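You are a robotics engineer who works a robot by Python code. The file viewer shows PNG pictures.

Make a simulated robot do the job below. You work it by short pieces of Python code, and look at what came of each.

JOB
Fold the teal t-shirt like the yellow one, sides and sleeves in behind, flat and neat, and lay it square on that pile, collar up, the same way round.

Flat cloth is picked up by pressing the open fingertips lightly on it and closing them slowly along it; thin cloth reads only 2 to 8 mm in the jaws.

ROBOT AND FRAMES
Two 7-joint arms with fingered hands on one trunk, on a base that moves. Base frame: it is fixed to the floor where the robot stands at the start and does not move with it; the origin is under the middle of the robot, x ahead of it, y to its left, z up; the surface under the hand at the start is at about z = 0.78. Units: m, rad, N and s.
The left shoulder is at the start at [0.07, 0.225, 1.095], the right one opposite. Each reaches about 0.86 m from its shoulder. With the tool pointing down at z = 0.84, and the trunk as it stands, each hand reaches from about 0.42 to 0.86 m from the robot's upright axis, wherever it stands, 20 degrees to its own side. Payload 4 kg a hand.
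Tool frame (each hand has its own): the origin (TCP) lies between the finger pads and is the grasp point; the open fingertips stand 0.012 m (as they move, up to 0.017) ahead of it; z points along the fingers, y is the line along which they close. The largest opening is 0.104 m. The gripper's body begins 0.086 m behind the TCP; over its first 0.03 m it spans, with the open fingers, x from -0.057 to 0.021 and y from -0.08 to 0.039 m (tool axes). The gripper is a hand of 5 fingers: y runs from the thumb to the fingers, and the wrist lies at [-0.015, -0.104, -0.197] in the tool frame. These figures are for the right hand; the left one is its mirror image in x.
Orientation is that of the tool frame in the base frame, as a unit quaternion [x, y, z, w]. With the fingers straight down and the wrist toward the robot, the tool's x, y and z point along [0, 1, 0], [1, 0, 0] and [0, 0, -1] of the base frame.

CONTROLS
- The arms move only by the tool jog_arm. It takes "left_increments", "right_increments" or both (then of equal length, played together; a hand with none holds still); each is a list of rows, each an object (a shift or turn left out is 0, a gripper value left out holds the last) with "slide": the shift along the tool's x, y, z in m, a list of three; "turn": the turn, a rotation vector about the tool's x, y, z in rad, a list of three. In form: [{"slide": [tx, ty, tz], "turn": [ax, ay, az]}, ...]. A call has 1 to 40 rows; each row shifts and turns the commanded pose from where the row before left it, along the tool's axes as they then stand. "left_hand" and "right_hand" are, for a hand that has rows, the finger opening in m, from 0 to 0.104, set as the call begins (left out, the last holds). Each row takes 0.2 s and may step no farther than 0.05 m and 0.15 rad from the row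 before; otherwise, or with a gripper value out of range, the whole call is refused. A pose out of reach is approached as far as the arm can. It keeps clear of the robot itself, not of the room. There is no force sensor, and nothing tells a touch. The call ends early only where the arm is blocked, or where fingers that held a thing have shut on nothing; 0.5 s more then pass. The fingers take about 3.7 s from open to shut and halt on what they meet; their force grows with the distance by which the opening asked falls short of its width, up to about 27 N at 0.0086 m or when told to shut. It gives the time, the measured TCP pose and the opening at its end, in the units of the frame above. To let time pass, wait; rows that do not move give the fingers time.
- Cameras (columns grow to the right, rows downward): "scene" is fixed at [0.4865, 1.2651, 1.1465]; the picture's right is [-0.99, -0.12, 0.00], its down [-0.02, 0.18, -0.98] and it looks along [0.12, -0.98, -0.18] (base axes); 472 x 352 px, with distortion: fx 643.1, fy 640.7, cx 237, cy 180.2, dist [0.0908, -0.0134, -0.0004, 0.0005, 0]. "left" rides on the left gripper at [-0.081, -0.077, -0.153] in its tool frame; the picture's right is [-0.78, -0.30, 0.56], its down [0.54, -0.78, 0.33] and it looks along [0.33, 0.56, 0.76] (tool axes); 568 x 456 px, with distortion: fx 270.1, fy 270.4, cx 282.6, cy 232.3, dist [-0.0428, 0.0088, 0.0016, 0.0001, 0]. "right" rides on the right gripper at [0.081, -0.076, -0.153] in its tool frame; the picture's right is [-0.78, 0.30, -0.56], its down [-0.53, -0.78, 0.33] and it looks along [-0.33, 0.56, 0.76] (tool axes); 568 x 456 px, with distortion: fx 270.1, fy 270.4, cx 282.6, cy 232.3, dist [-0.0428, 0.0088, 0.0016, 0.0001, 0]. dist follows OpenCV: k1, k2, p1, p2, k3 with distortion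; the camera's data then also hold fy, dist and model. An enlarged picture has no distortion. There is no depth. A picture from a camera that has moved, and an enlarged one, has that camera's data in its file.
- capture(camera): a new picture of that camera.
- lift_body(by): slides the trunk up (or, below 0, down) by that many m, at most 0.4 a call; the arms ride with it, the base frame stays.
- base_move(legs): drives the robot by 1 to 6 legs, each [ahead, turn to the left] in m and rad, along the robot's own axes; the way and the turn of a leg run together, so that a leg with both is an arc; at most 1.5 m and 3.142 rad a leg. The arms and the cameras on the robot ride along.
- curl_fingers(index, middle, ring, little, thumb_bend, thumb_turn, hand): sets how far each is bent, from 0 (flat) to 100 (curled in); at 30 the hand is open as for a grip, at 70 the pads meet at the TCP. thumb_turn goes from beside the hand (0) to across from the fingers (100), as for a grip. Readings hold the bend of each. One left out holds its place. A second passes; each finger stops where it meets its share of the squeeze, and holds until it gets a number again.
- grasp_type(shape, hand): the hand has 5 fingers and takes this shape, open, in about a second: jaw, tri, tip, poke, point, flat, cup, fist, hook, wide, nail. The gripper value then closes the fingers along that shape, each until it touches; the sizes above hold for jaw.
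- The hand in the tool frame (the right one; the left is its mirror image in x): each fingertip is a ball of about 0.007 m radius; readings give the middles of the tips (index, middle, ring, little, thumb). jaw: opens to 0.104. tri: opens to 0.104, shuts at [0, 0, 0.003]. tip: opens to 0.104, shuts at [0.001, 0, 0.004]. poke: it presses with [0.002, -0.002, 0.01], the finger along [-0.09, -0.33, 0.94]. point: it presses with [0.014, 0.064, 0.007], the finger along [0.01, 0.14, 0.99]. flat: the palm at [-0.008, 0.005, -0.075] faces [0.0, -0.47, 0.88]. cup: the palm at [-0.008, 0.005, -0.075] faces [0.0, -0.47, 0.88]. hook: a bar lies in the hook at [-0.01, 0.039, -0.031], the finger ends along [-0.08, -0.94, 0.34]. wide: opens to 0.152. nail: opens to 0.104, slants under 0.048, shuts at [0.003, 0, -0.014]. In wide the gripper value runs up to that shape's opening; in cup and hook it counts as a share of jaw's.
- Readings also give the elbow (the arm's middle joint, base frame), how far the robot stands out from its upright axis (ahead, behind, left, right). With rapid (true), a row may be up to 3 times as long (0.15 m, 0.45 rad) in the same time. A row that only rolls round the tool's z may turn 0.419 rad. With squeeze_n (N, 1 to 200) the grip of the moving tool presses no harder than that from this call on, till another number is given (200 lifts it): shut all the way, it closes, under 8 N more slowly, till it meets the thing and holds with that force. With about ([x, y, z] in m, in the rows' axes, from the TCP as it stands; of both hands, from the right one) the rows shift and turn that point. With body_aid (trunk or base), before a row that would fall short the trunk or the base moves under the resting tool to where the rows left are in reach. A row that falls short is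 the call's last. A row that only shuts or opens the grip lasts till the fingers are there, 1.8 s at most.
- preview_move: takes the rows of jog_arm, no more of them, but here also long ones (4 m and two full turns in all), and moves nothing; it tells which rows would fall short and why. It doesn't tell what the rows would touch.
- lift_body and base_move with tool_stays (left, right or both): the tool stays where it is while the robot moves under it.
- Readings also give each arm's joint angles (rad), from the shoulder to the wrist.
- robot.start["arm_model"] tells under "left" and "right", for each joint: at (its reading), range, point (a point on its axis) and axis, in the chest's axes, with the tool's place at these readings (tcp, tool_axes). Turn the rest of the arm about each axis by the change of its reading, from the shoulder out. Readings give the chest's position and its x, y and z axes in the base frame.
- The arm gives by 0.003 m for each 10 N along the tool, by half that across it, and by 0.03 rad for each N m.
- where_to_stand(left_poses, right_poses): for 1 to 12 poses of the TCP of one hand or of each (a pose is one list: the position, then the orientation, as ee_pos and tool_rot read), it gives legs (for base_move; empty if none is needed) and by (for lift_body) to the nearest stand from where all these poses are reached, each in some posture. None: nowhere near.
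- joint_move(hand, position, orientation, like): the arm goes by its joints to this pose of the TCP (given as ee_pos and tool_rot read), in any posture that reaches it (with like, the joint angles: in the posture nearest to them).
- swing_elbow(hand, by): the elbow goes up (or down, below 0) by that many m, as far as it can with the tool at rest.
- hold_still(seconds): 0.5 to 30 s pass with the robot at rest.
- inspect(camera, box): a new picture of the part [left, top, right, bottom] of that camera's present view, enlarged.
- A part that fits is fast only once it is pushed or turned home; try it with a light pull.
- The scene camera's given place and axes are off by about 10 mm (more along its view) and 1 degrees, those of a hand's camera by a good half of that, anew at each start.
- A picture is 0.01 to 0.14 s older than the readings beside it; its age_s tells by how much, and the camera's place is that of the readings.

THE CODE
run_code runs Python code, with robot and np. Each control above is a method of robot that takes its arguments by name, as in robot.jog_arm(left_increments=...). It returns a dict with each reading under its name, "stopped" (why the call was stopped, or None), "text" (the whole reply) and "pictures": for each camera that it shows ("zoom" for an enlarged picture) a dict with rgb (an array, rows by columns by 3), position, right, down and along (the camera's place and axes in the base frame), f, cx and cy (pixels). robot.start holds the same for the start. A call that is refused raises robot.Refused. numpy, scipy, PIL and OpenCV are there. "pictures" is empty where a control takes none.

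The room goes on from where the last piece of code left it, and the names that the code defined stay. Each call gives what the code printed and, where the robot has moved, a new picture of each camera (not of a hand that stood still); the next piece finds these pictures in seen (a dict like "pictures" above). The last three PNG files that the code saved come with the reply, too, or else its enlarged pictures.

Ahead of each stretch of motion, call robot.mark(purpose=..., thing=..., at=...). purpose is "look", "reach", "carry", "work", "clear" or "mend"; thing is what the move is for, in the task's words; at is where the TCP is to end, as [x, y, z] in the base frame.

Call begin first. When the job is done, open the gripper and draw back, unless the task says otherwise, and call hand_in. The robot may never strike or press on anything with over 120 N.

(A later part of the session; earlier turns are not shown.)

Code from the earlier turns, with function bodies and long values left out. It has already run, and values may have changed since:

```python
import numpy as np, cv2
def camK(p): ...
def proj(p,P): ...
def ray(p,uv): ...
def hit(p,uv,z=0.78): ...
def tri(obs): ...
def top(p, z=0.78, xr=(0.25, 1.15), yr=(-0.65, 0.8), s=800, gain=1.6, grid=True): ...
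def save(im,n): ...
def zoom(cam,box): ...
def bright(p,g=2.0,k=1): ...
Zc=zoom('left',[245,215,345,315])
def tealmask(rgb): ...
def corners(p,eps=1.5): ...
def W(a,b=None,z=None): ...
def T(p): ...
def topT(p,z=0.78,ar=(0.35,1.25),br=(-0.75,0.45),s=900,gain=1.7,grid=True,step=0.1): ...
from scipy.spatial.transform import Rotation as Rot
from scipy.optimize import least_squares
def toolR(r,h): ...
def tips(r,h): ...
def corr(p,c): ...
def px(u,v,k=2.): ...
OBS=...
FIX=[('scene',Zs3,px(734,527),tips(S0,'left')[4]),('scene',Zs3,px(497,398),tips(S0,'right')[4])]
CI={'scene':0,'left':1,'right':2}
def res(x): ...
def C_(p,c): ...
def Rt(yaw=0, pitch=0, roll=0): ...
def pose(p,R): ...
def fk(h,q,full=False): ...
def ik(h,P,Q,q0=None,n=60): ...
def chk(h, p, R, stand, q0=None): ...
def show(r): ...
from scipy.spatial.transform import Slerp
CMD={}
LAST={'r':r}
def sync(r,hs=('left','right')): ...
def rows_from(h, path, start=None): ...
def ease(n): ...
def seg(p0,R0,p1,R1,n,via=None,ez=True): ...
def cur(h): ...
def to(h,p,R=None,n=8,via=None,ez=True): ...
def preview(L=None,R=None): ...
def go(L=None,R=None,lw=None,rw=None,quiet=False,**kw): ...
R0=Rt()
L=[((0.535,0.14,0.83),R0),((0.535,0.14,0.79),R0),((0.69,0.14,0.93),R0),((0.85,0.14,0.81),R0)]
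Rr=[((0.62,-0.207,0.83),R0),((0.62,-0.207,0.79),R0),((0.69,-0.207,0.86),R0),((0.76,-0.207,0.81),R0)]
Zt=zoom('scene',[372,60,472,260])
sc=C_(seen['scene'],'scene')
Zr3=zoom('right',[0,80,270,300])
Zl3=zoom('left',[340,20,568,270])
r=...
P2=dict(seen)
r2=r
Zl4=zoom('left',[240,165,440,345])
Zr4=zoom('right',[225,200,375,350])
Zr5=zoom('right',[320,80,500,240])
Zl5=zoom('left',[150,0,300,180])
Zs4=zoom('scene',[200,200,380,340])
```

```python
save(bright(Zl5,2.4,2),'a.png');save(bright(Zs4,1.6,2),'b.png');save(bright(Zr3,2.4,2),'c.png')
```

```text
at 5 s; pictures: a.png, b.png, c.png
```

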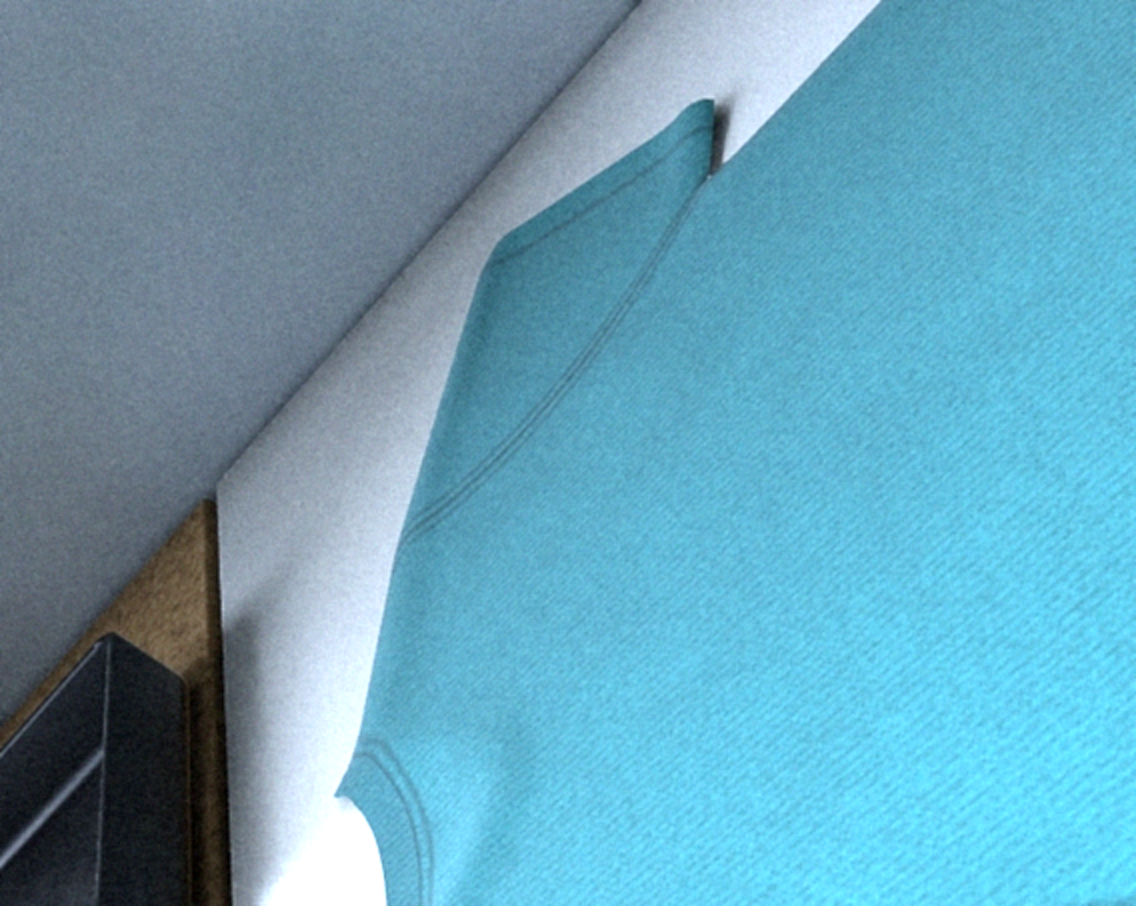

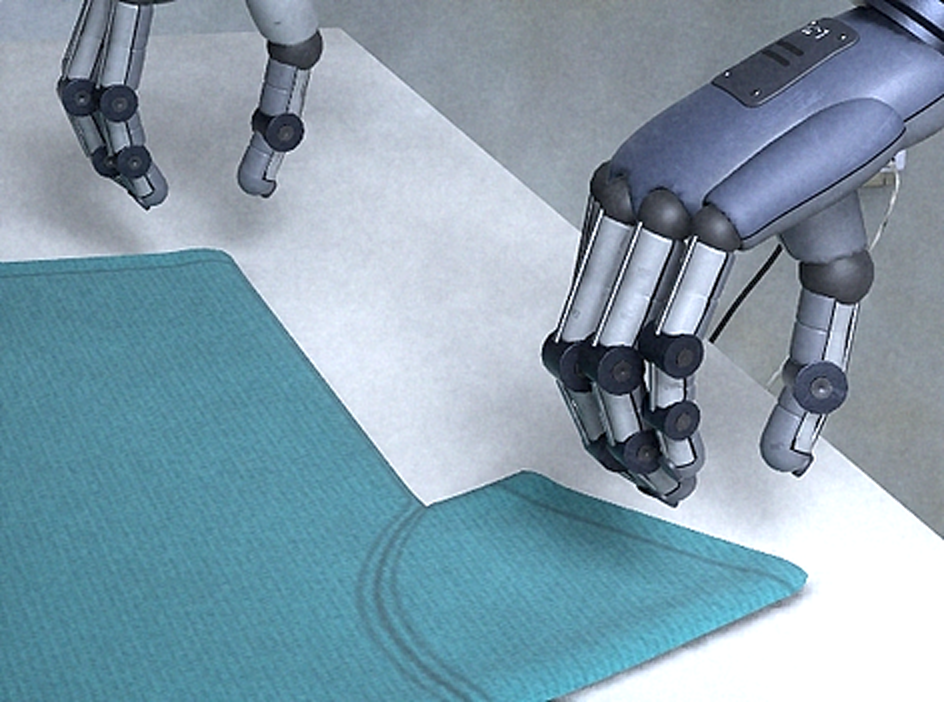

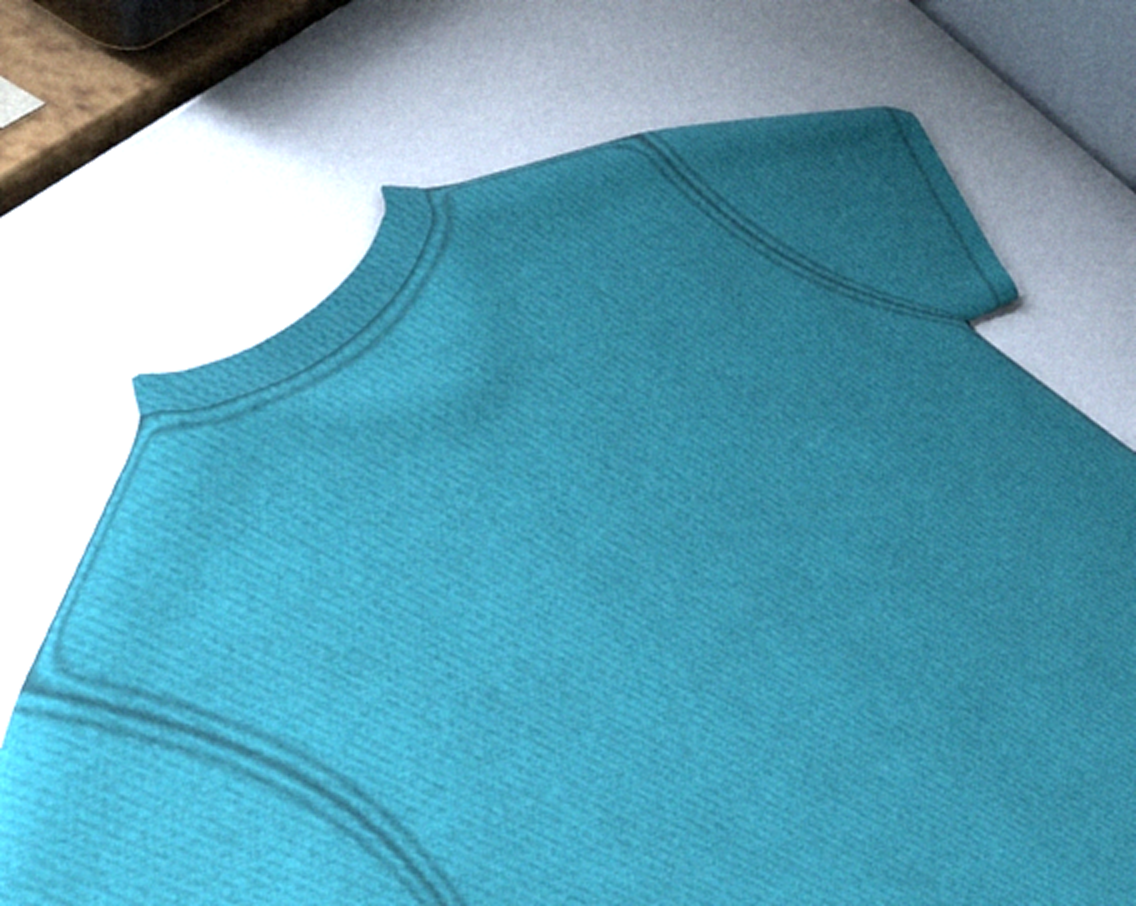

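```python
OBS['fh'].append(('right',Zr5,px(222,124)))
OBS['fa']+= [('left',Zl5,px(711,175)),('right',Zr3,px(970,321)),('left',Zl3,(295,92))]
OBS['fs']+= [('left',Zl5,px(712,100)),('right',Zr3,px(1018,293)),('left',Zl3,(290,66))]
OBS['na'].append(('left',Zl4,px(614,97)))
OBS['ns'].append(('left',Zl4,px(797,185)))
OBS['nt'].append(('left',Zl4,px(417,847)))
OBS['cf']=[('left',Zc,px(354,303)),('left',Zl5,px(336,795)),('right',Zr3,px(383,186)),('left',Zl3,(180,281))]
OBS['cn']=[('left',Zc,px(638,644)),('right',Zr3,px(134,377)),('left',Zl3,(237,361))]
OBS['Tl']=[('left',Zl5,px(217,485)),('left',Zl3,(51,177))]
tl,tr=tips(r2,'left'),tips(r2,'right')
FIX=FIX[:2]+[('scene',Zs4,px(783,449),tl[4]),('scene',Zs4,px(254,180),tr[4]),
 ('left',Zl4,px(268,459),tl[0]),('left',Zl4,px(181,513),tl[1]),('left',Zl4,px(85,553),tl[2]),('left',Zl4,px(333,763),tl[4]),
 ('right',Zr4,px(497,358),tr[0]),('right',Zr4,px(603,424),tr[1]),('right',Zr4,px(722,478),tr[2]),('right',Zr4,px(417,735),tr[4])]
names=list(OBS)
def res(x):
    C=x[:18].reshape(3,6); zt=x[18]; P=x[19:].reshape(-1,3); r=[]
    for n,X in zip(names,P):
        for c,p,uv in OBS[n]:
            dd=np.linalg.norm(X-p['position']); r+=list((proj(corr(p,C[CI[c]]),X)-uv)/p['f']/np.hypot(0.002,0.0008/dd))
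        r.append((X[2]-zt-(0 if n[0]=='T' else 0.004))/(0.0005 if n[0]=='T' else 0.002))
    for c,p,uv,X in FIX:
        dd=np.linalg.norm(X-p['position']); r+=list((proj(corr(p,C[CI[c]]),X)-uv)/p['f']/(0.0012/dd))
    r+=list(C[0,:3]/0.012)+list(C[0,3:]/0.008)+list(C[1:,:3].ravel()/0.007)+list(C[1:,3:].ravel()/0.004)
    r.append((zt-0.78)/0.01)
    return np.array(r)
x0=np.r_[np.zeros(18),0.78,np.concatenate([hit(OBS[n][0][1],[OBS[n][0][2]])[0] for n in names])]
s=least_squares(res,x0,x_scale=0.01,loss='soft_l1')
CAL={c:s.x[:18].reshape(3,6)[i] for c,i in CI.items()}
print(s.cost,len(s.fun),{k:v.round(4) for k,v in CAL.items()},s.x[18],np.sqrt(np.diag(np.linalg.inv(s.jac.T@s.jac)))[18])
for n,X in zip(names,s.x[19:].reshape(-1,3)): print(n,T(X).round(4))
print(np.abs(s.fun).max())
def both(P,z=0.782,**kw): return [topT(C_(P[c],c),z=z,**kw) for c in ('left','right')]
a=topT(C_(P2['left'],'left'),z=0.783,ar=(0.47,0.68),br=(0.0,0.22),s=3000,step=0.02); b=topT(C_(P2['right'],'right'),z=0.783,ar=(0.53,0.74),br=(-0.3,-0.1),s=3000,step=0.02,gain=2.2)
save(np.hstack([a[:625],b[:625]]),'a.png')
```

```text
13.884588943784037 139 {'scene': array([-0.0099,  0.0092,  0.0014,  0.0017, -0.0084,  0.0027]), 'left': array([ 0.0025, -0.0012,  0.013 ,  0.0007, -0.0027,  0.0008]), 'right': array([ 0.0039,  0.0047,  0.0045, -0.0035, -0.0043,  0.0038])} 0.7812683432877569 0.001258304487941425
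fh [ 0.9683 -0.2266  0.7856]
fa [0.972  0.0664 0.7843]
fs [1.0075 0.0516 0.7862]
nh [ 0.6073 -0.226   0.7854]
na [0.6043 0.0669 0.7843]
ns [0.569  0.0517 0.7863]
nt [0.5072 0.1499 0.7843]
Tn [ 0.4496 -0.6622  0.7813]
Tf [ 1.1466 -0.6626  0.7813]
cf [0.8451 0.2738 0.7846]
cn [0.73   0.2738 0.7856]
Tl [1.1435 0.3341 0.7813]
1.8544193263779238
at 5 s; pictures: a.png
```

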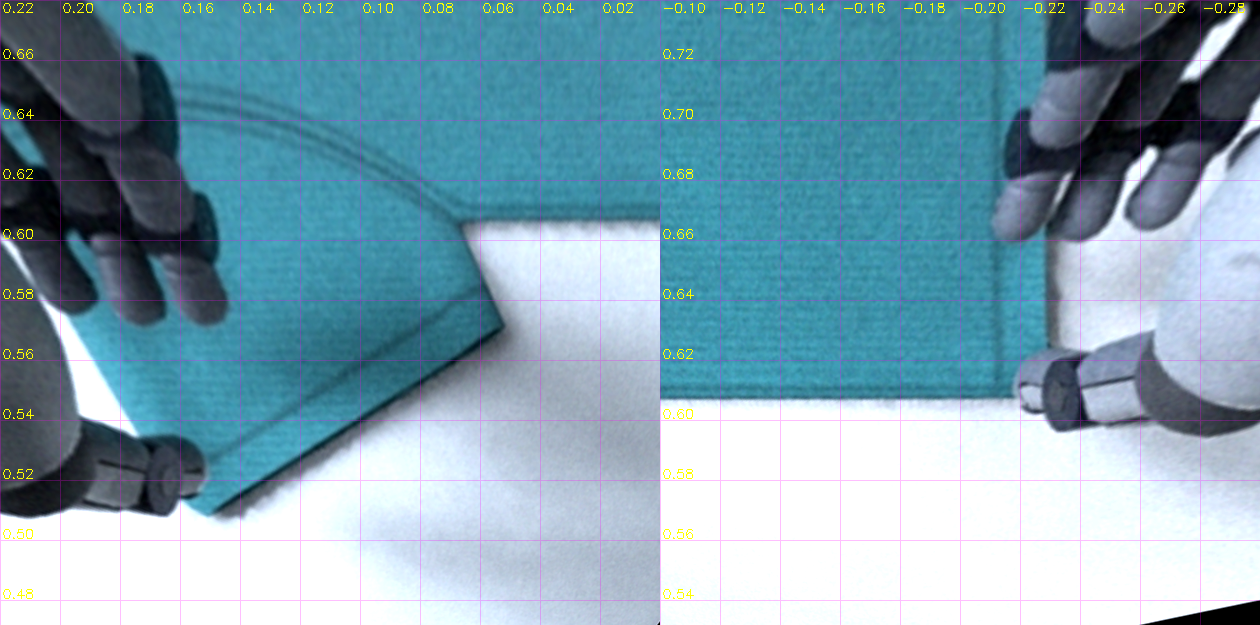

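```python
ZT=0.781
robot.mark(purpose='reach',thing='teal t-shirt, near sleeve and hem corner',at=W(0.535,0.138,0.791).tolist())
r=go(to('left',(0.535,0.138,0.791),n=5),to('right',(0.623,-0.205,0.791),n=5))
for h in ('left','right'): print(T(tips(r,h)).round(4),r[h+'_bend'])
def close_views(g=2.2):
    a=zoom('left',[215,200,365,350]); b=zoom('right',[205,200,355,350])
    save(np.hstack([bright(a,g,1.3),bright(b,g,1.3)]),'a.png'); return a,b
close_views()
save(bright(zoom('scene',[200,200,380,340]),1.6,2),'b.png')
```

```text
left err mm [0.8 0.3 2.1] rot [-0.32 -0.05  0.18]
right err mm [0.9 0.3 2.8] rot [-0.39 -0.15 -0.3 ]
left T [0.5358 0.1383 0.7931] y [ 1.    -0.003  0.006] z [ 0.006 -0.001 -1.   ] w 0.0307 q [0.67, 0.85, -1.023, 2.384, 0.421, -1.616, 1.206] el [0.34 0.44 0.92]
right T [ 0.6239 -0.2047  0.7938] y [1.    0.005 0.007] z [ 0.007 -0.003 -1.   ] w 0.0296 q [1.241, 0.925, -1.539, 2.098, -2.489, 1.255, -1.833] el [ 0.38 -0.5   1.03]
t 6.6 stopped None base (array([ 0.113, -0.022]), np.float64(-0.3)) chest [0.1119, 0.0186, 1.0952] [0.57, 0.27, 0.54, 0.54]
[[0.5579 0.132  0.7899]
 [0.5577 0.1489 0.7904]
 [0.5591 0.1651 0.7936]
 [0.5604 0.1802 0.8055]
 [0.514  0.1384 0.7903]] [59.0, 59.0, 58.0, 58.0, 58.0, 100.0]
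[[ 0.6438 -0.1986  0.7895]
 [ 0.6448 -0.2158  0.7905]
 [ 0.6462 -0.2316  0.7944]
 [ 0.6492 -0.2459  0.8062]
 [ 0.6009 -0.2045  0.7905]] [59.0, 59.0, 59.0, 58.0, 58.0, 100.0]
at 7 s; pictures: scene, right, left, a.png, b.png
```

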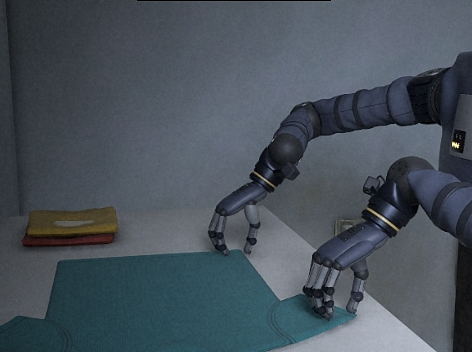

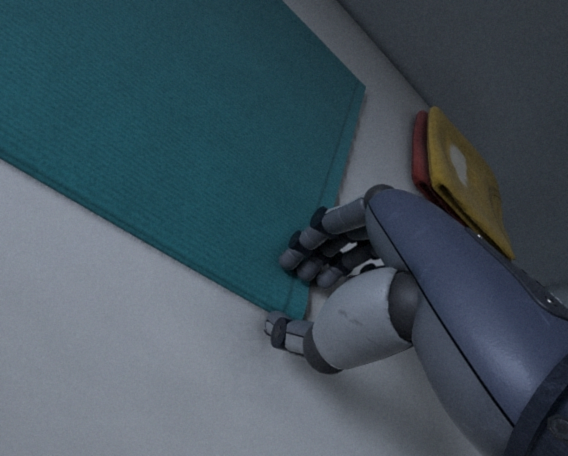

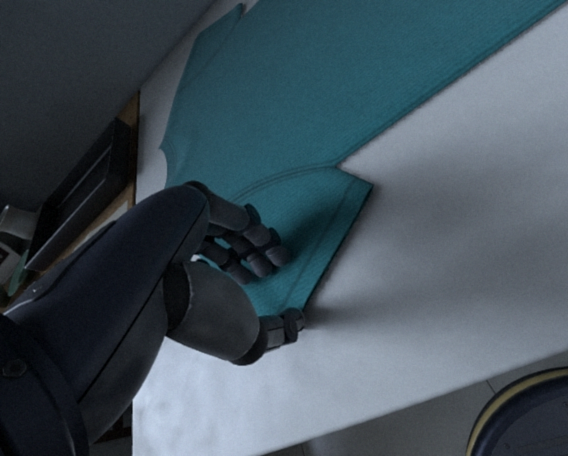

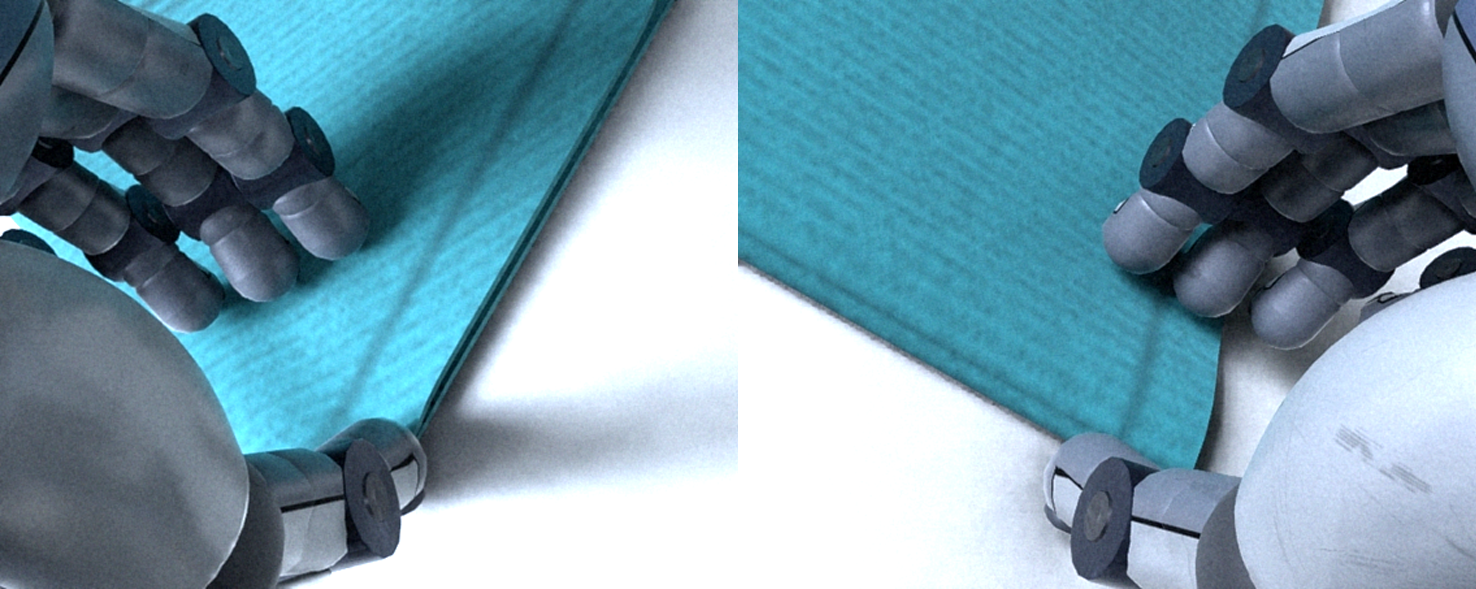

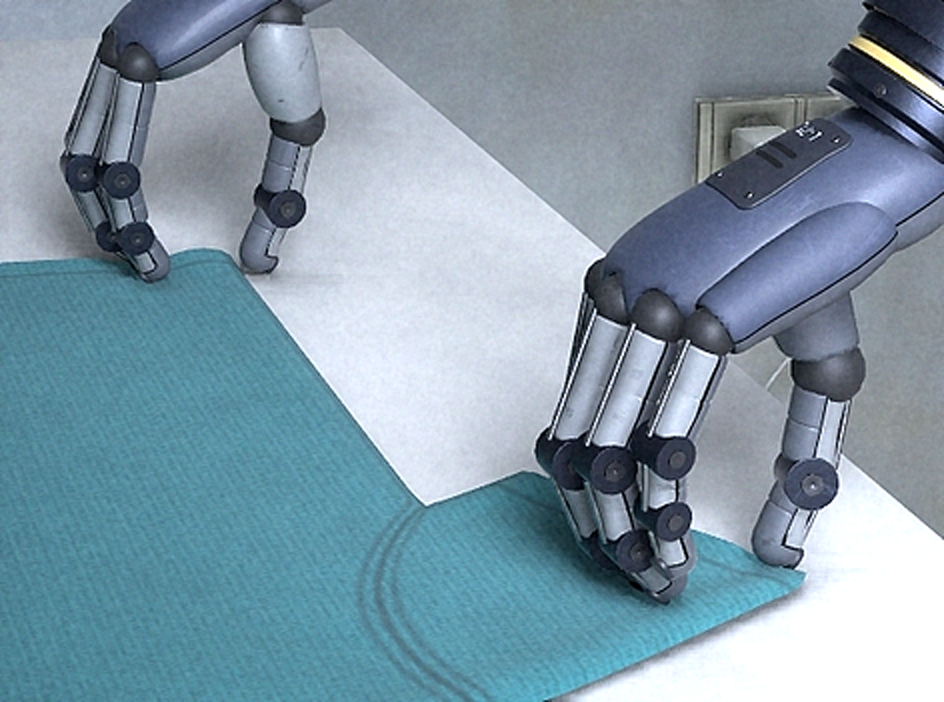

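```python
robot.mark(purpose='work',thing='teal t-shirt, pinch near sleeve and hem corner',at=W(0.545,0.138,0.791).tolist())
L=to('left',(0.545,0.138,0.791),n=5,ez=False); Rr=to('right',(0.633,-0.205,0.7915),n=5,ez=False)
r=go(L+[L[-1]]*3,Rr+[Rr[-1]]*3,lw=0.0,rw=0.0)
for h in ('left','right'): print(T(tips(r,h)).round(4),r[h+'_bend'])
close_views()
save(bright(zoom('scene',[200,200,380,340]),1.6,2),'b.png')
```

```text
left err mm [ 0.1 -0.   2.2] rot [-0.32 -0.05  0.28]
right err mm [0.2 0.5 3.2] rot [-0.32 -0.05 -0.23]
left T [0.5451 0.138  0.7932] y [ 1.    -0.005  0.006] z [ 0.006 -0.001 -1.   ] w 0.0 q [0.681, 0.84, -1.014, 2.354, 0.435, -1.604, 1.187] el [0.34 0.44 0.92]
right T [ 0.6332 -0.2045  0.7947] y [1.    0.004 0.006] z [ 0.006 -0.001 -1.   ] w 0.0 q [1.248, 0.913, -1.534, 2.065, -2.473, 1.244, -1.852] el [ 0.39 -0.49  1.03]
t 8.7 stopped None base (array([ 0.113, -0.022]), np.float64(-0.3)) chest [0.1116, 0.0184, 1.095] [0.57, 0.27, 0.54, 0.54]
[[0.5463 0.1329 0.7891]
 [0.5487 0.1508 0.7896]
 [0.5436 0.1662 0.7923]
 [0.5475 0.1807 0.805 ]
 [0.5443 0.1391 0.7912]] [71.0, 71.0, 72.0, 72.0, 70.0, 100.0]
[[ 0.6362 -0.1978  0.7914]
 [ 0.6375 -0.2153  0.7895]
 [ 0.6335 -0.2318  0.7939]
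 [ 0.6354 -0.2468  0.8068]
 [ 0.6243 -0.2049  0.79  ]] [68.0, 71.0, 72.0, 72.0, 70.0, 100.0]
at 9 s; pictures: scene, right, left, a.png, b.png
```

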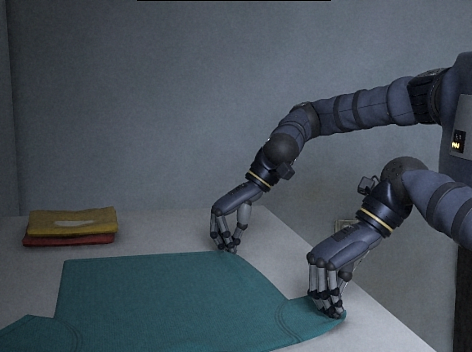

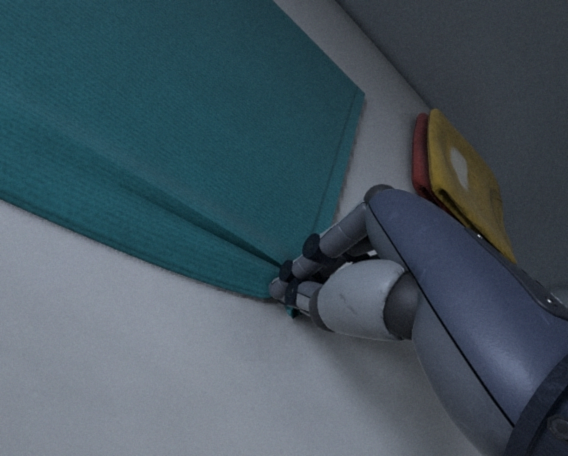

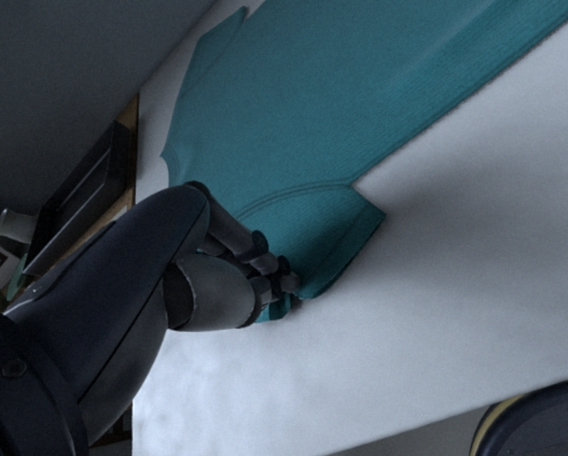

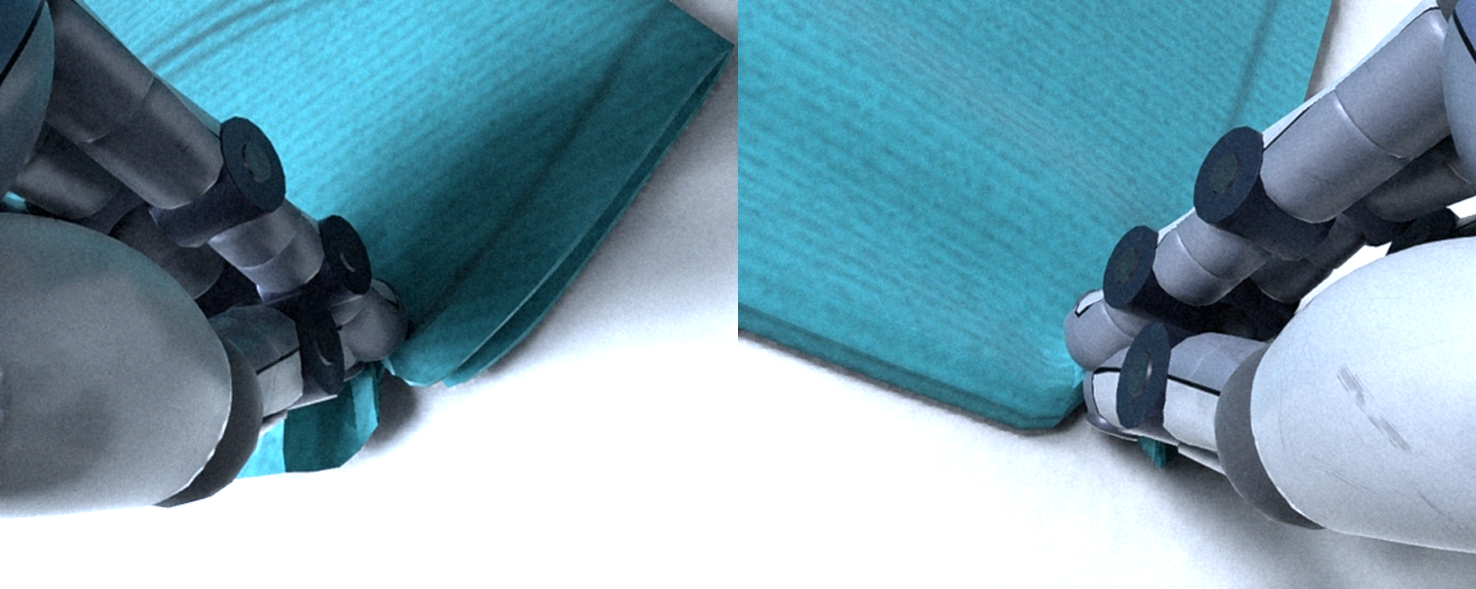

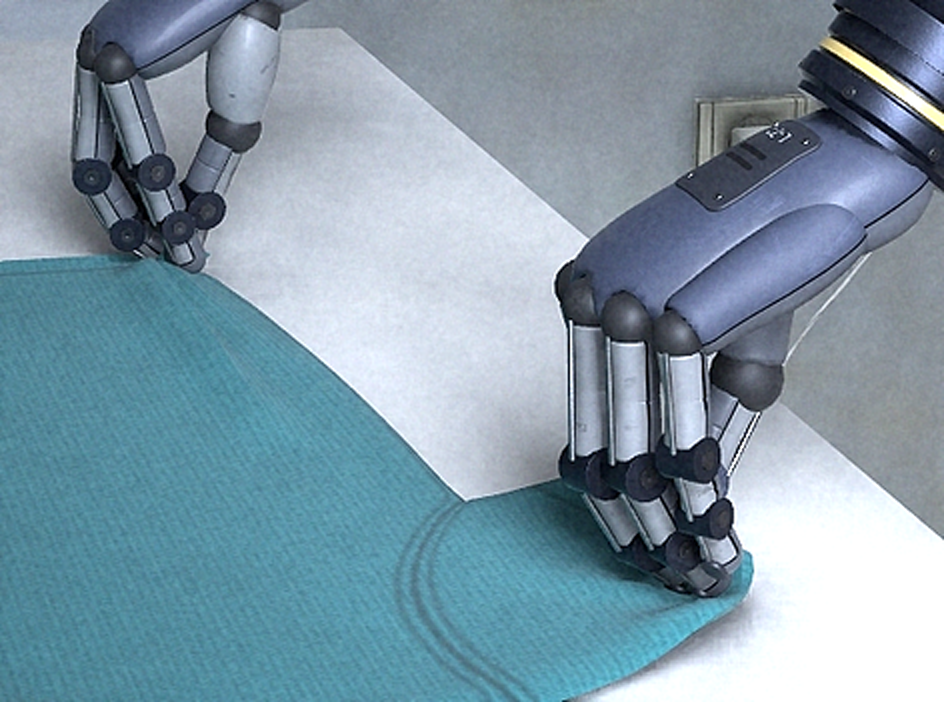

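```python
def maps(P,cams=('left','right','scene'),z=0.785,ar=(0.45,1.15),br=(-0.3,0.35),s=900,gain=2,name='a.png',step=0.05):
    ims=[topT(C_(P[c],c),z=z,ar=ar,br=br,s=s,gain=gain,step=step) for c in cams]
    save(np.hstack(ims),name)
maps(seen)
for c in ('left','right','scene'):
    p=seen[c]; k=corners(p); print(c,T(hit(C_(p,c),k,0.785))[:,:2].round(3).tolist())
```

```text
left [[0.613, -0.098], [0.952, 0.023], [0.951, 0.064], [0.966, 0.066], [1.003, 0.054], [1.057, 0.146], [0.96, 0.205], [0.84, 0.251], [0.826, 0.263], [0.796, 0.252], [0.751, 0.251], [0.735, 0.233], [0.731, 0.22], [0.708, 0.199], [0.635, 0.169], [0.606, 0.153], [0.596, 0.152], [0.594, 0.151], [0.598, 0.148], [0.595, 0.146], [0.593, 0.148], [0.587, 0.146], [0.592, 0.152], [0.588, 0.149], [0.589, 0.151], [0.583, 0.149], [0.581, 0.143], [0.565, 0.132], [0.558, 0.132], [0.55, 0.126], [0.546, 0.126], [0.541, 0.13], [0.54, 0.136], [0.543, 0.14], [0.543, 0.143], [0.546, 0.145], [0.544, 0.145], [0.544, 0.147], [0.54, 0.145], [0.542, 0.155], [0.537, 0.17], [0.535, 0.17], [0.529, 0.149], [0.532, 0.139], [0.536, 0.137], [0.537, 0.134], [0.534, 0.13], [0.53, 0.121], [0.531, 0.112], [0.534, 0.099], [0.554, 0.057], [0.559, 0.057], [0.583, 0.064], [0.59, 0.064], [0.601, -0.088]]
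right [[0.696, 0.03], [0.599, -0.05], [0.608, -0.127], [0.615, -0.167], [0.62, -0.188], [0.625, -0.197], [0.632, -0.192], [0.639, -0.195], [0.643, -0.199], [0.649, -0.197], [0.657, -0.201], [0.657, -0.203], [0.67, -0.211], [0.683, -0.211], [0.691, -0.215], [0.693, -0.219], [0.716, -0.229], [0.953, -0.226], [0.953, -0.061]]
scene [[0.524, 0.141], [0.547, 0.165], [0.547, 0.153], [0.556, 0.151], [0.553, 0.128], [0.557, 0.131], [0.561, 0.113], [0.556, 0.069], [0.548, 0.051], [0.567, 0.067], [0.596, 0.075], [0.606, -0.074], [0.635, -0.228], [0.639, -0.214], [0.659, -0.233], [0.944, -0.231], [0.957, -0.2], [0.953, -0.15], [0.957, -0.127], [0.956, 0.066], [0.964, 0.072], [0.997, 0.048], [1.028, 0.098], [1.017, 0.171], [0.673, 0.248], [0.587, 0.209], [0.548, 0.177]]
at 9 s; pictures: a.png
```

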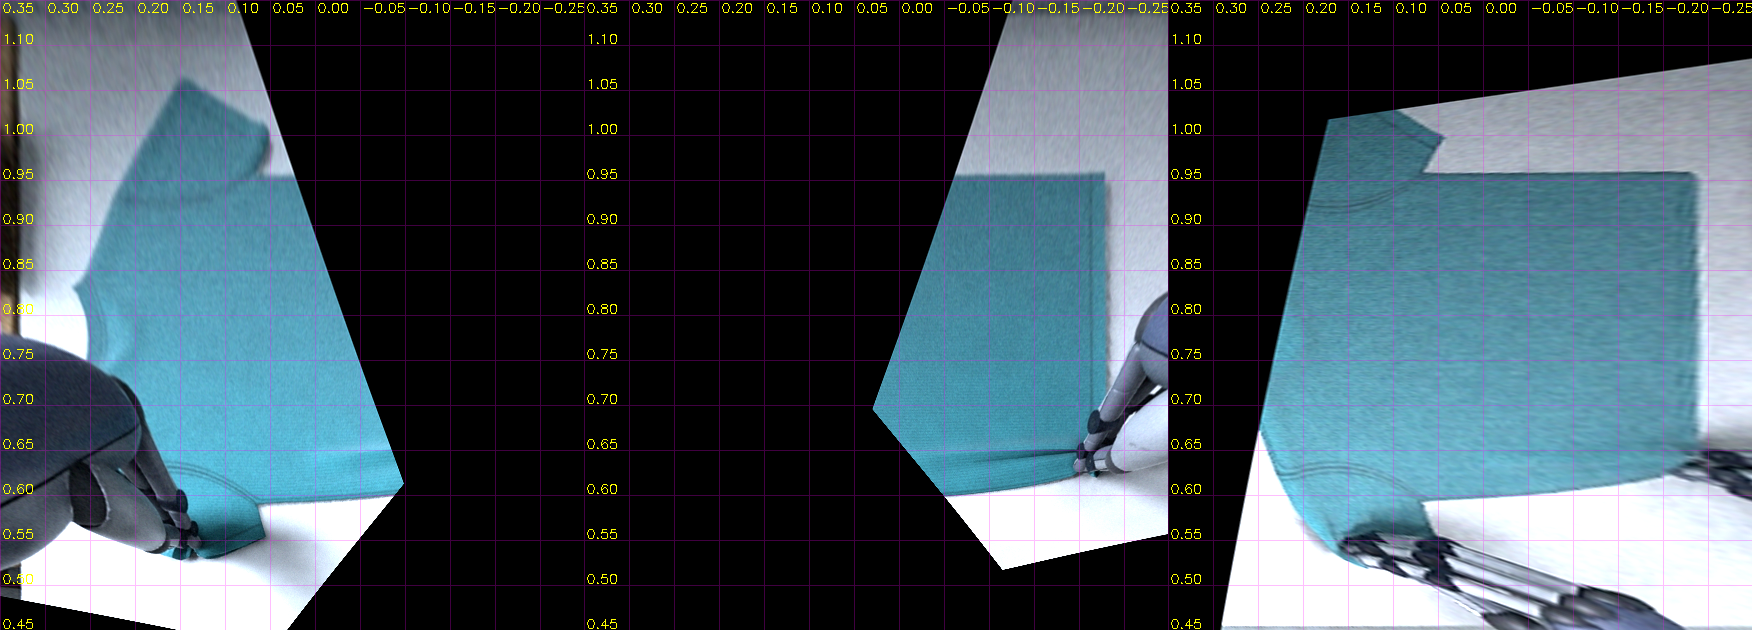

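```python
def arc(c,R,b,z0,th,sgn=1,pw=1.5,hs=1.0):
    t=np.radians(th); k=(abs(np.cos(t))**pw+abs(np.sin(t))**pw)**(-1/pw)
    return np.array([c-sgn*R*k*np.cos(t),b,z0+hs*R*k*np.sin(t)])
ths=[8,18,30,42,54]
L=[(arc(0.674,0.129,0.138,0.793,t),R0) for t in ths]; Rr=[(arc(0.674,0.041,-0.205,0.794,t,hs=1.15),R0) for t in ths]
print(L[-1][0],Rr[-1][0])
robot.mark(purpose='work',thing='teal t-shirt, fold near side and sleeve in',at=W(0.80,0.138,0.81).tolist())
r=go(L,Rr)
for h in ('left','right'): print(T(tips(r,h)).round(4),r[h+'_bend'])
close_views()
save(bright(zoom('scene',[150,150,400,350]),1.6,2),'b.png')
```

```text
[0.60603245 0.138      0.88654931] [ 0.65239791 -0.205       0.82819264]
left err mm [ 0.3  0.2 -0.6] rot [0.16 0.03 0.28]
right err mm [0.6 0.6 0.2] rot [ 0.03 -0.16 -0.3 ]
left T [0.6063 0.1382 0.8859] y [ 1.    -0.005 -0.003] z [-0.003  0.    -1.   ] w 0.0 q [0.942, 0.745, -0.881, 2.211, 0.705, -1.74, 1.059] el [0.4  0.42 0.96]
right T [ 0.653  -0.2044  0.8284] y [ 1.     0.005 -0.   ] z [-0.    -0.003 -1.   ] w 0.0 q [1.319, 0.892, -1.492, 2.021, -2.365, 1.276, -1.92] el [ 0.4  -0.49  1.04]
t 10.6 stopped None base (array([ 0.113, -0.022]), np.float64(-0.3)) chest [0.1129, 0.0188, 1.0951] [0.59, 0.27, 0.52, 0.54]
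[[0.6062 0.1307 0.8827]
 [0.6099 0.1509 0.8823]
 [0.6048 0.1664 0.885 ]
 [0.6089 0.1808 0.8977]
 [0.611  0.1407 0.8863]] [71.0, 71.0, 72.0, 72.0, 70.0, 100.0]
[[ 0.6511 -0.1987  0.8256]
 [ 0.6583 -0.2172  0.8235]
 [ 0.6533 -0.2317  0.8277]
 [ 0.6553 -0.2467  0.8405]
 [ 0.6535 -0.2062  0.8252]] [72.0, 70.0, 72.0, 72.0, 70.0, 100.0]
at 11 s; pictures: scene, right, left, a.png, b.png
```

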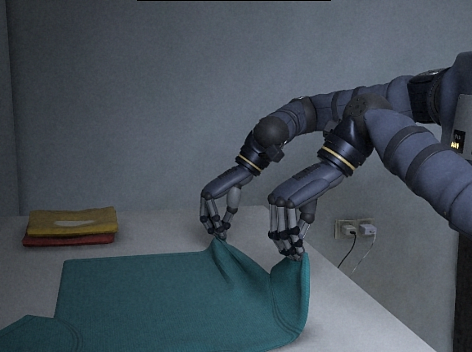

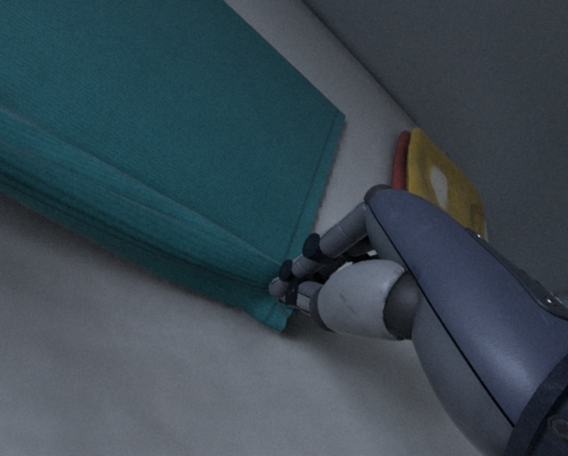

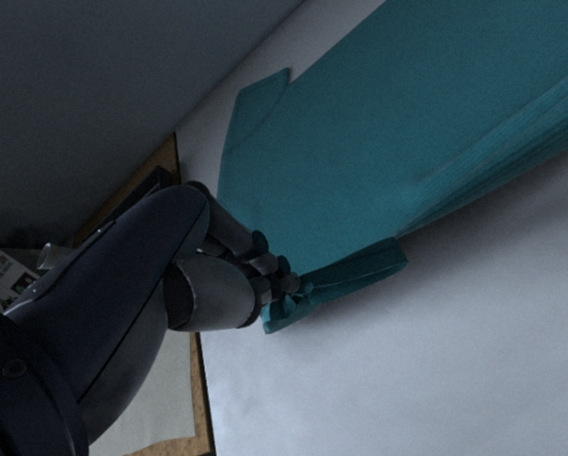

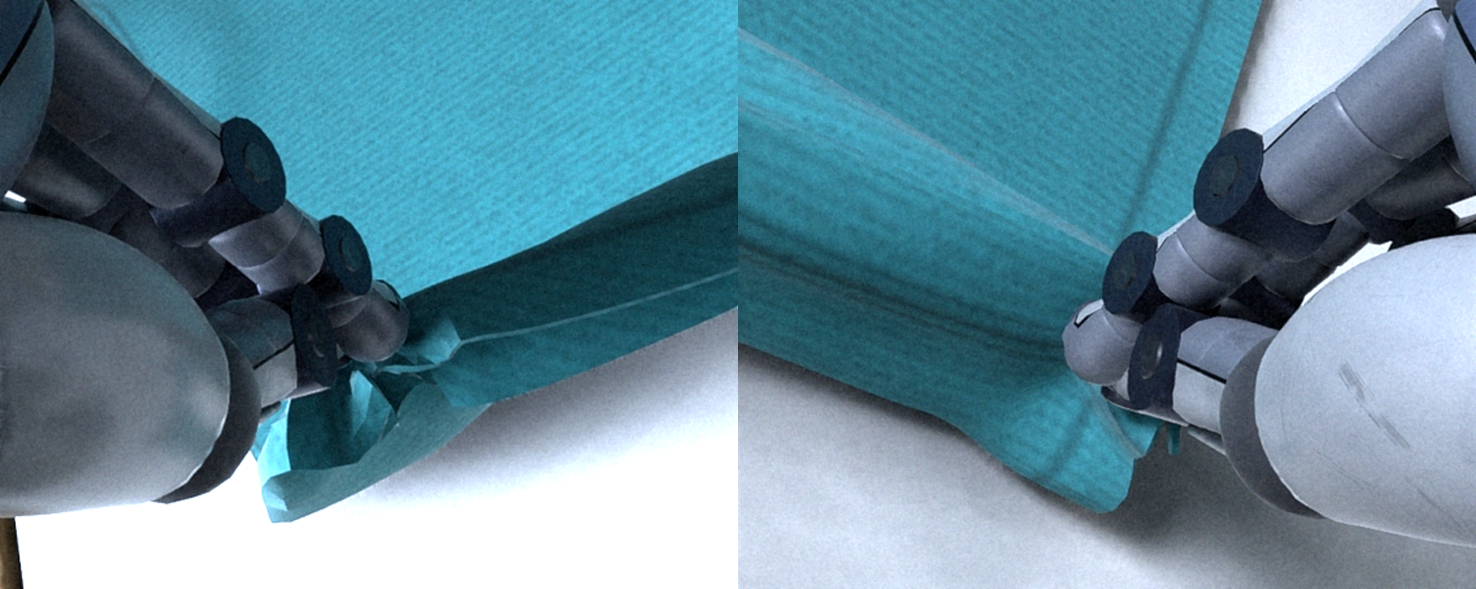

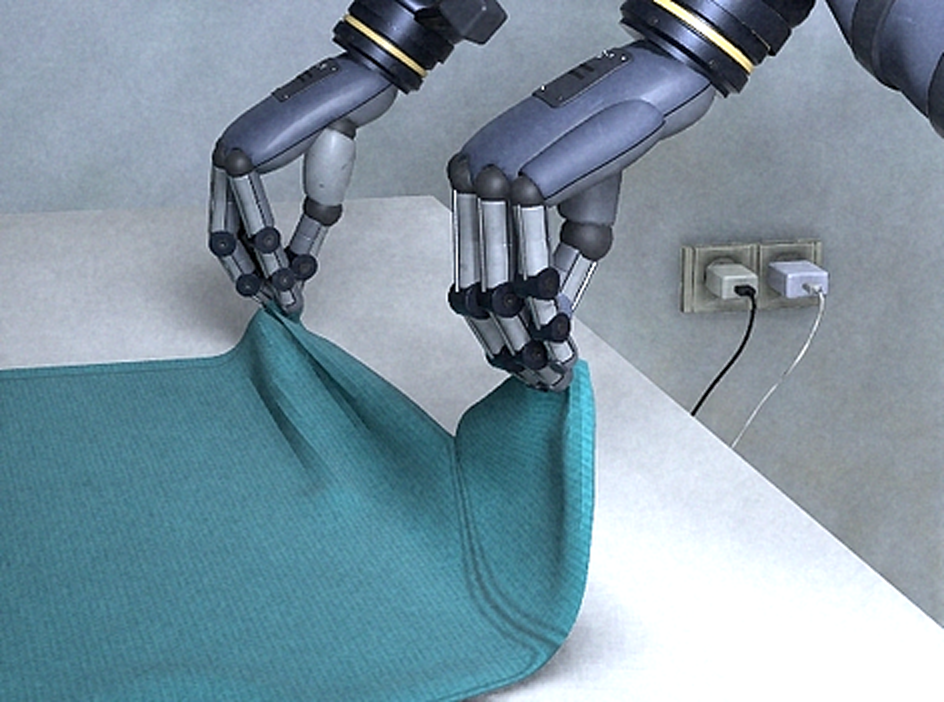

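```python
ths=[66,78,90,102,114,126,138,148]
L=[(arc(0.674,0.14+0.008*min(1,i/3),0.138,0.793,t),R0) for i,t in enumerate(ths)]; Rr=[(arc(0.674,0.05+0.012*min(1,i/3),-0.205,0.794,t,hs=1.1),R0) for i,t in enumerate(ths)]
print(np.array([p for p,_ in L]).round(3),np.array([p for p,_ in Rr]).round(3))
r=go(L,Rr)
close_views()
save(bright(zoom('scene',[80,150,350,352]),1.6,2),'b.png')
maps(seen if False else r['pictures'],name='c.png')
```

```text
[[0.622 0.138 0.911]
 [0.646 0.138 0.927]
 [0.674 0.138 0.938]
 [0.704 0.138 0.932]
 [0.729 0.138 0.917]
 [0.752 0.138 0.9  ]
 [0.772 0.138 0.881]
 [0.787 0.138 0.864]] [[ 0.655 -0.205  0.84 ]
 [ 0.663 -0.205  0.85 ]
 [ 0.674 -0.205  0.858]
 [ 0.686 -0.205  0.858]
 [ 0.697 -0.205  0.851]
 [ 0.707 -0.205  0.843]
 [ 0.715 -0.205  0.835]
 [ 0.721 -0.205  0.827]]
left err mm [ 0.6  0.8 -1. ] rot [ 0.16  0.03 -0.14]
right err mm [ 0.3 -0.2  0.2] rot [ 0.09 -0.07 -0.3 ]
left T [0.7878 0.1388 0.8628] y [ 1.     0.002 -0.003] z [-0.003  0.    -1.   ] w 0.0 q [1.103, 0.492, -0.934, 1.459, 0.661, -1.407, 0.728] el [0.46 0.35 0.97]
right T [ 0.7217 -0.2052  0.8268] y [ 1.     0.005 -0.002] z [-0.002 -0.001 -1.   ] w 0.0 q [1.356, 0.778, -1.501, 1.745, -2.299, 1.175, -2.053] el [ 0.42 -0.46  1.04]
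t 12.9 stopped None base (array([ 0.113, -0.022]), np.float64(-0.3)) chest [0.1129, 0.0188, 1.0959] [0.72, 0.27, 0.45, 0.51]
Traceback (most recent call last):
  File "code21", line 8, in <module>
    maps(seen if False else r['pictures'],name='c.png')
    ~~~~^^^^^^^^^^^^^^^^^^^^^^^^^^^^^^^^^^^^^^^^^^^^^^^
  File "code19", line 3, in maps
    ims=[topT(C_(P[c],c),z=z,ar=ar,br=br,s=s,gain=gain,step=step) for c in cams]
                 ~^^^
KeyError: 'left'
at 13 s; pictures: scene, right, left, a.png, b.png
```

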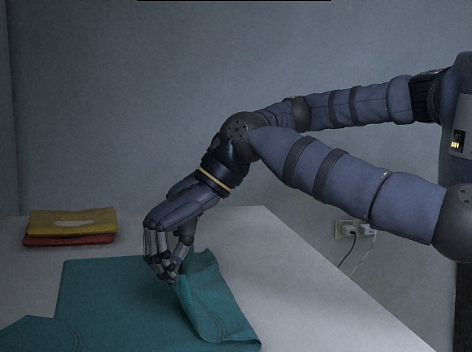

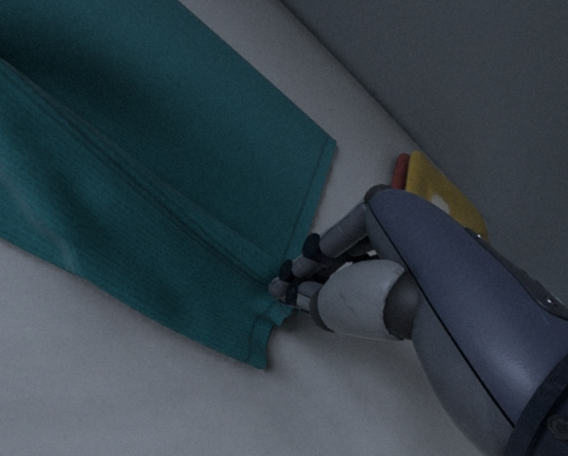

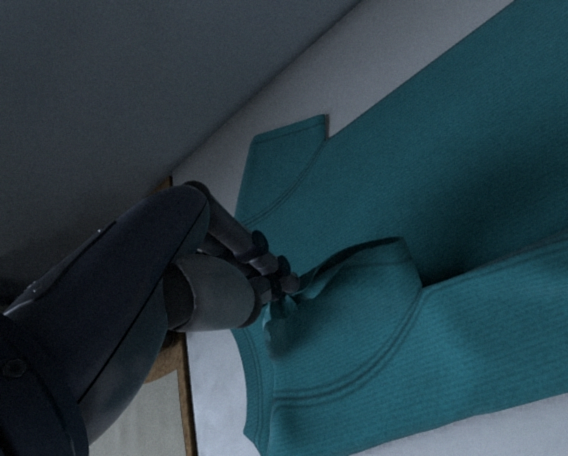

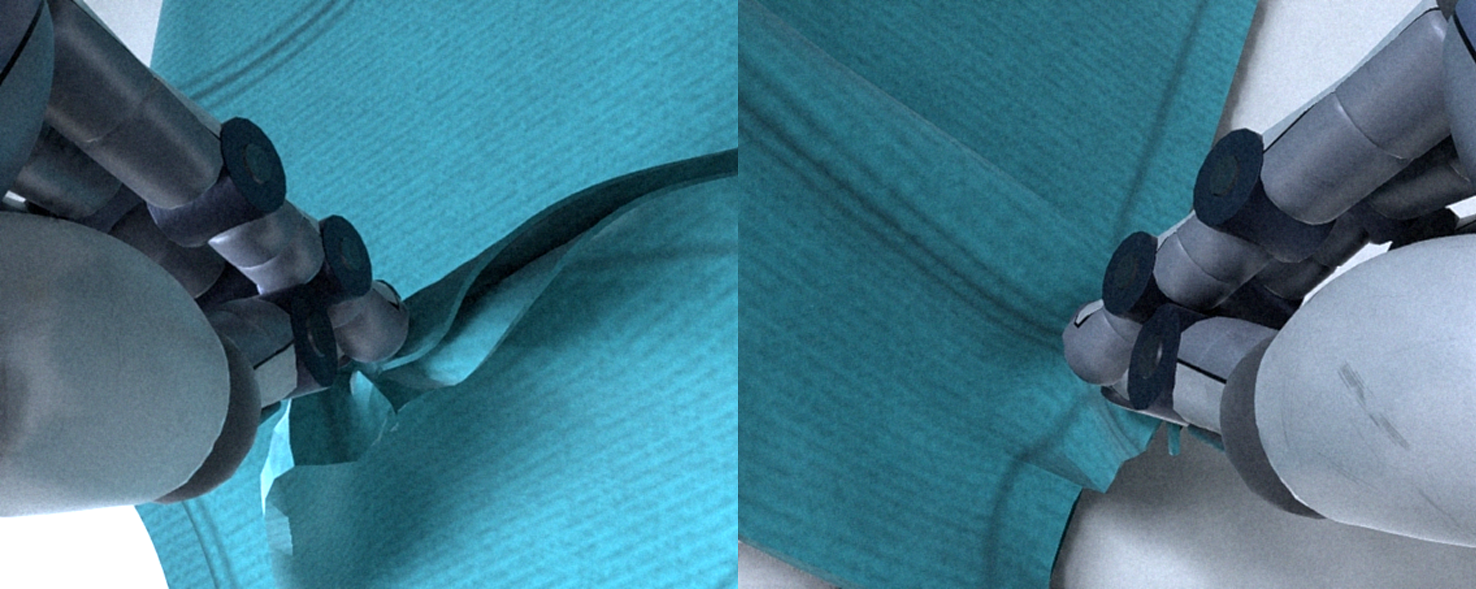

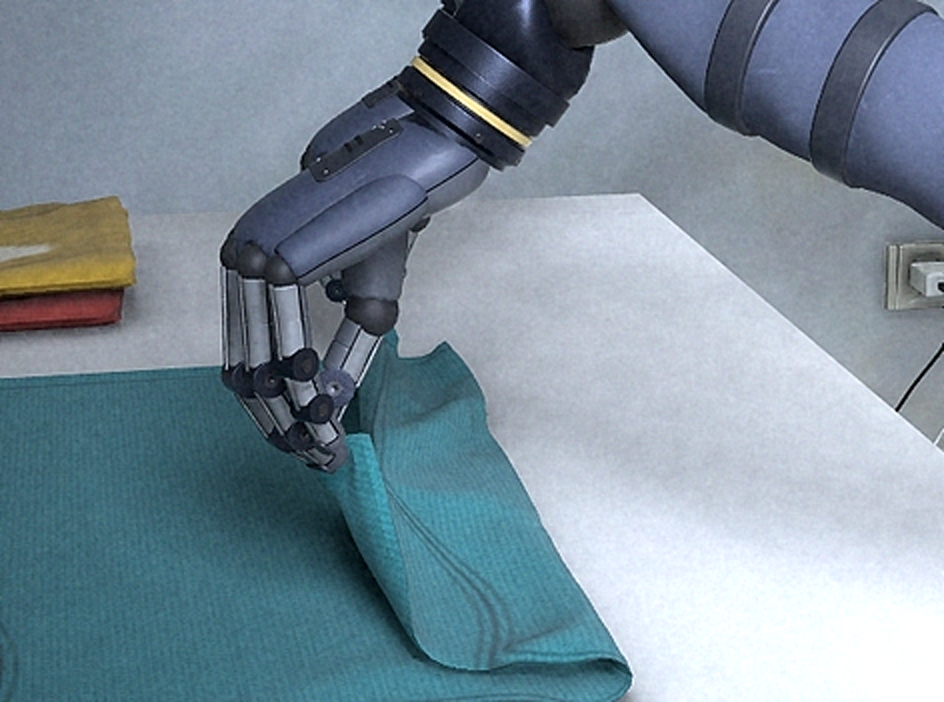

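```python
maps(seen,z=0.788,ar=(0.55,1.1))
for c in ('left','right','scene'):
    p=seen[c]; k=corners(p); print(c,T(hit(C_(p,c),k,0.788))[:,:2].round(3).tolist())
```

```text
left [[0.917, -0.16], [0.955, -0.146], [0.953, -0.14], [0.953, 0.06], [0.959, 0.066], [0.993, 0.053], [0.999, 0.058], [1.05, 0.148], [1.034, 0.163], [0.94, 0.216], [0.905, 0.195], [0.891, 0.197], [0.885, 0.194], [0.88, 0.187], [0.88, 0.191], [0.876, 0.193], [0.875, 0.189], [0.871, 0.19], [0.868, 0.182], [0.858, 0.174], [0.841, 0.173], [0.833, 0.169], [0.831, 0.162], [0.819, 0.157], [0.813, 0.16], [0.811, 0.17], [0.817, 0.18], [0.827, 0.181], [0.821, 0.189], [0.814, 0.185], [0.812, 0.189], [0.815, 0.194], [0.816, 0.206], [0.809, 0.214], [0.804, 0.228], [0.805, 0.243], [0.809, 0.253], [0.777, 0.247], [0.752, 0.247], [0.723, 0.256], [0.714, 0.262], [0.704, 0.251], [0.695, 0.247], [0.68, 0.168], [0.682, 0.132], [0.681, 0.102], [0.682, 0.081], [0.68, 0.066], [0.679, 0.026]]
right [[0.81, 0.056], [0.678, -0.052], [0.679, -0.097], [0.676, -0.121], [0.674, -0.151], [0.674, -0.195], [0.676, -0.226], [0.68, -0.228], [0.688, -0.223], [0.706, -0.223], [0.709, -0.225], [0.711, -0.229], [0.728, -0.237], [0.725, -0.242], [0.728, -0.239], [0.726, -0.224], [0.728, -0.21], [0.733, -0.207], [0.744, -0.209], [0.747, -0.217], [0.747, -0.215], [0.752, -0.214], [0.762, -0.216], [0.762, -0.22], [0.767, -0.22], [0.784, -0.231], [0.804, -0.226], [0.944, -0.226], [0.95, -0.222], [0.951, 0.004]]
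scene [[0.679, 0.225], [0.684, 0.012], [0.682, -0.087], [0.675, -0.141], [0.683, -0.137], [0.687, -0.151], [0.675, -0.161], [0.676, -0.241], [0.691, -0.214], [0.709, -0.211], [0.714, -0.19], [0.718, -0.22], [0.747, -0.125], [0.757, -0.045], [0.763, -0.031], [0.778, -0.039], [0.795, -0.087], [0.812, -0.219], [0.952, -0.216], [0.957, -0.197], [0.955, 0.074], [0.957, 0.081], [0.999, 0.059], [1.027, 0.106], [1.016, 0.178], [0.69, 0.252], [0.683, 0.24]]
at 13 s; pictures: a.png
```

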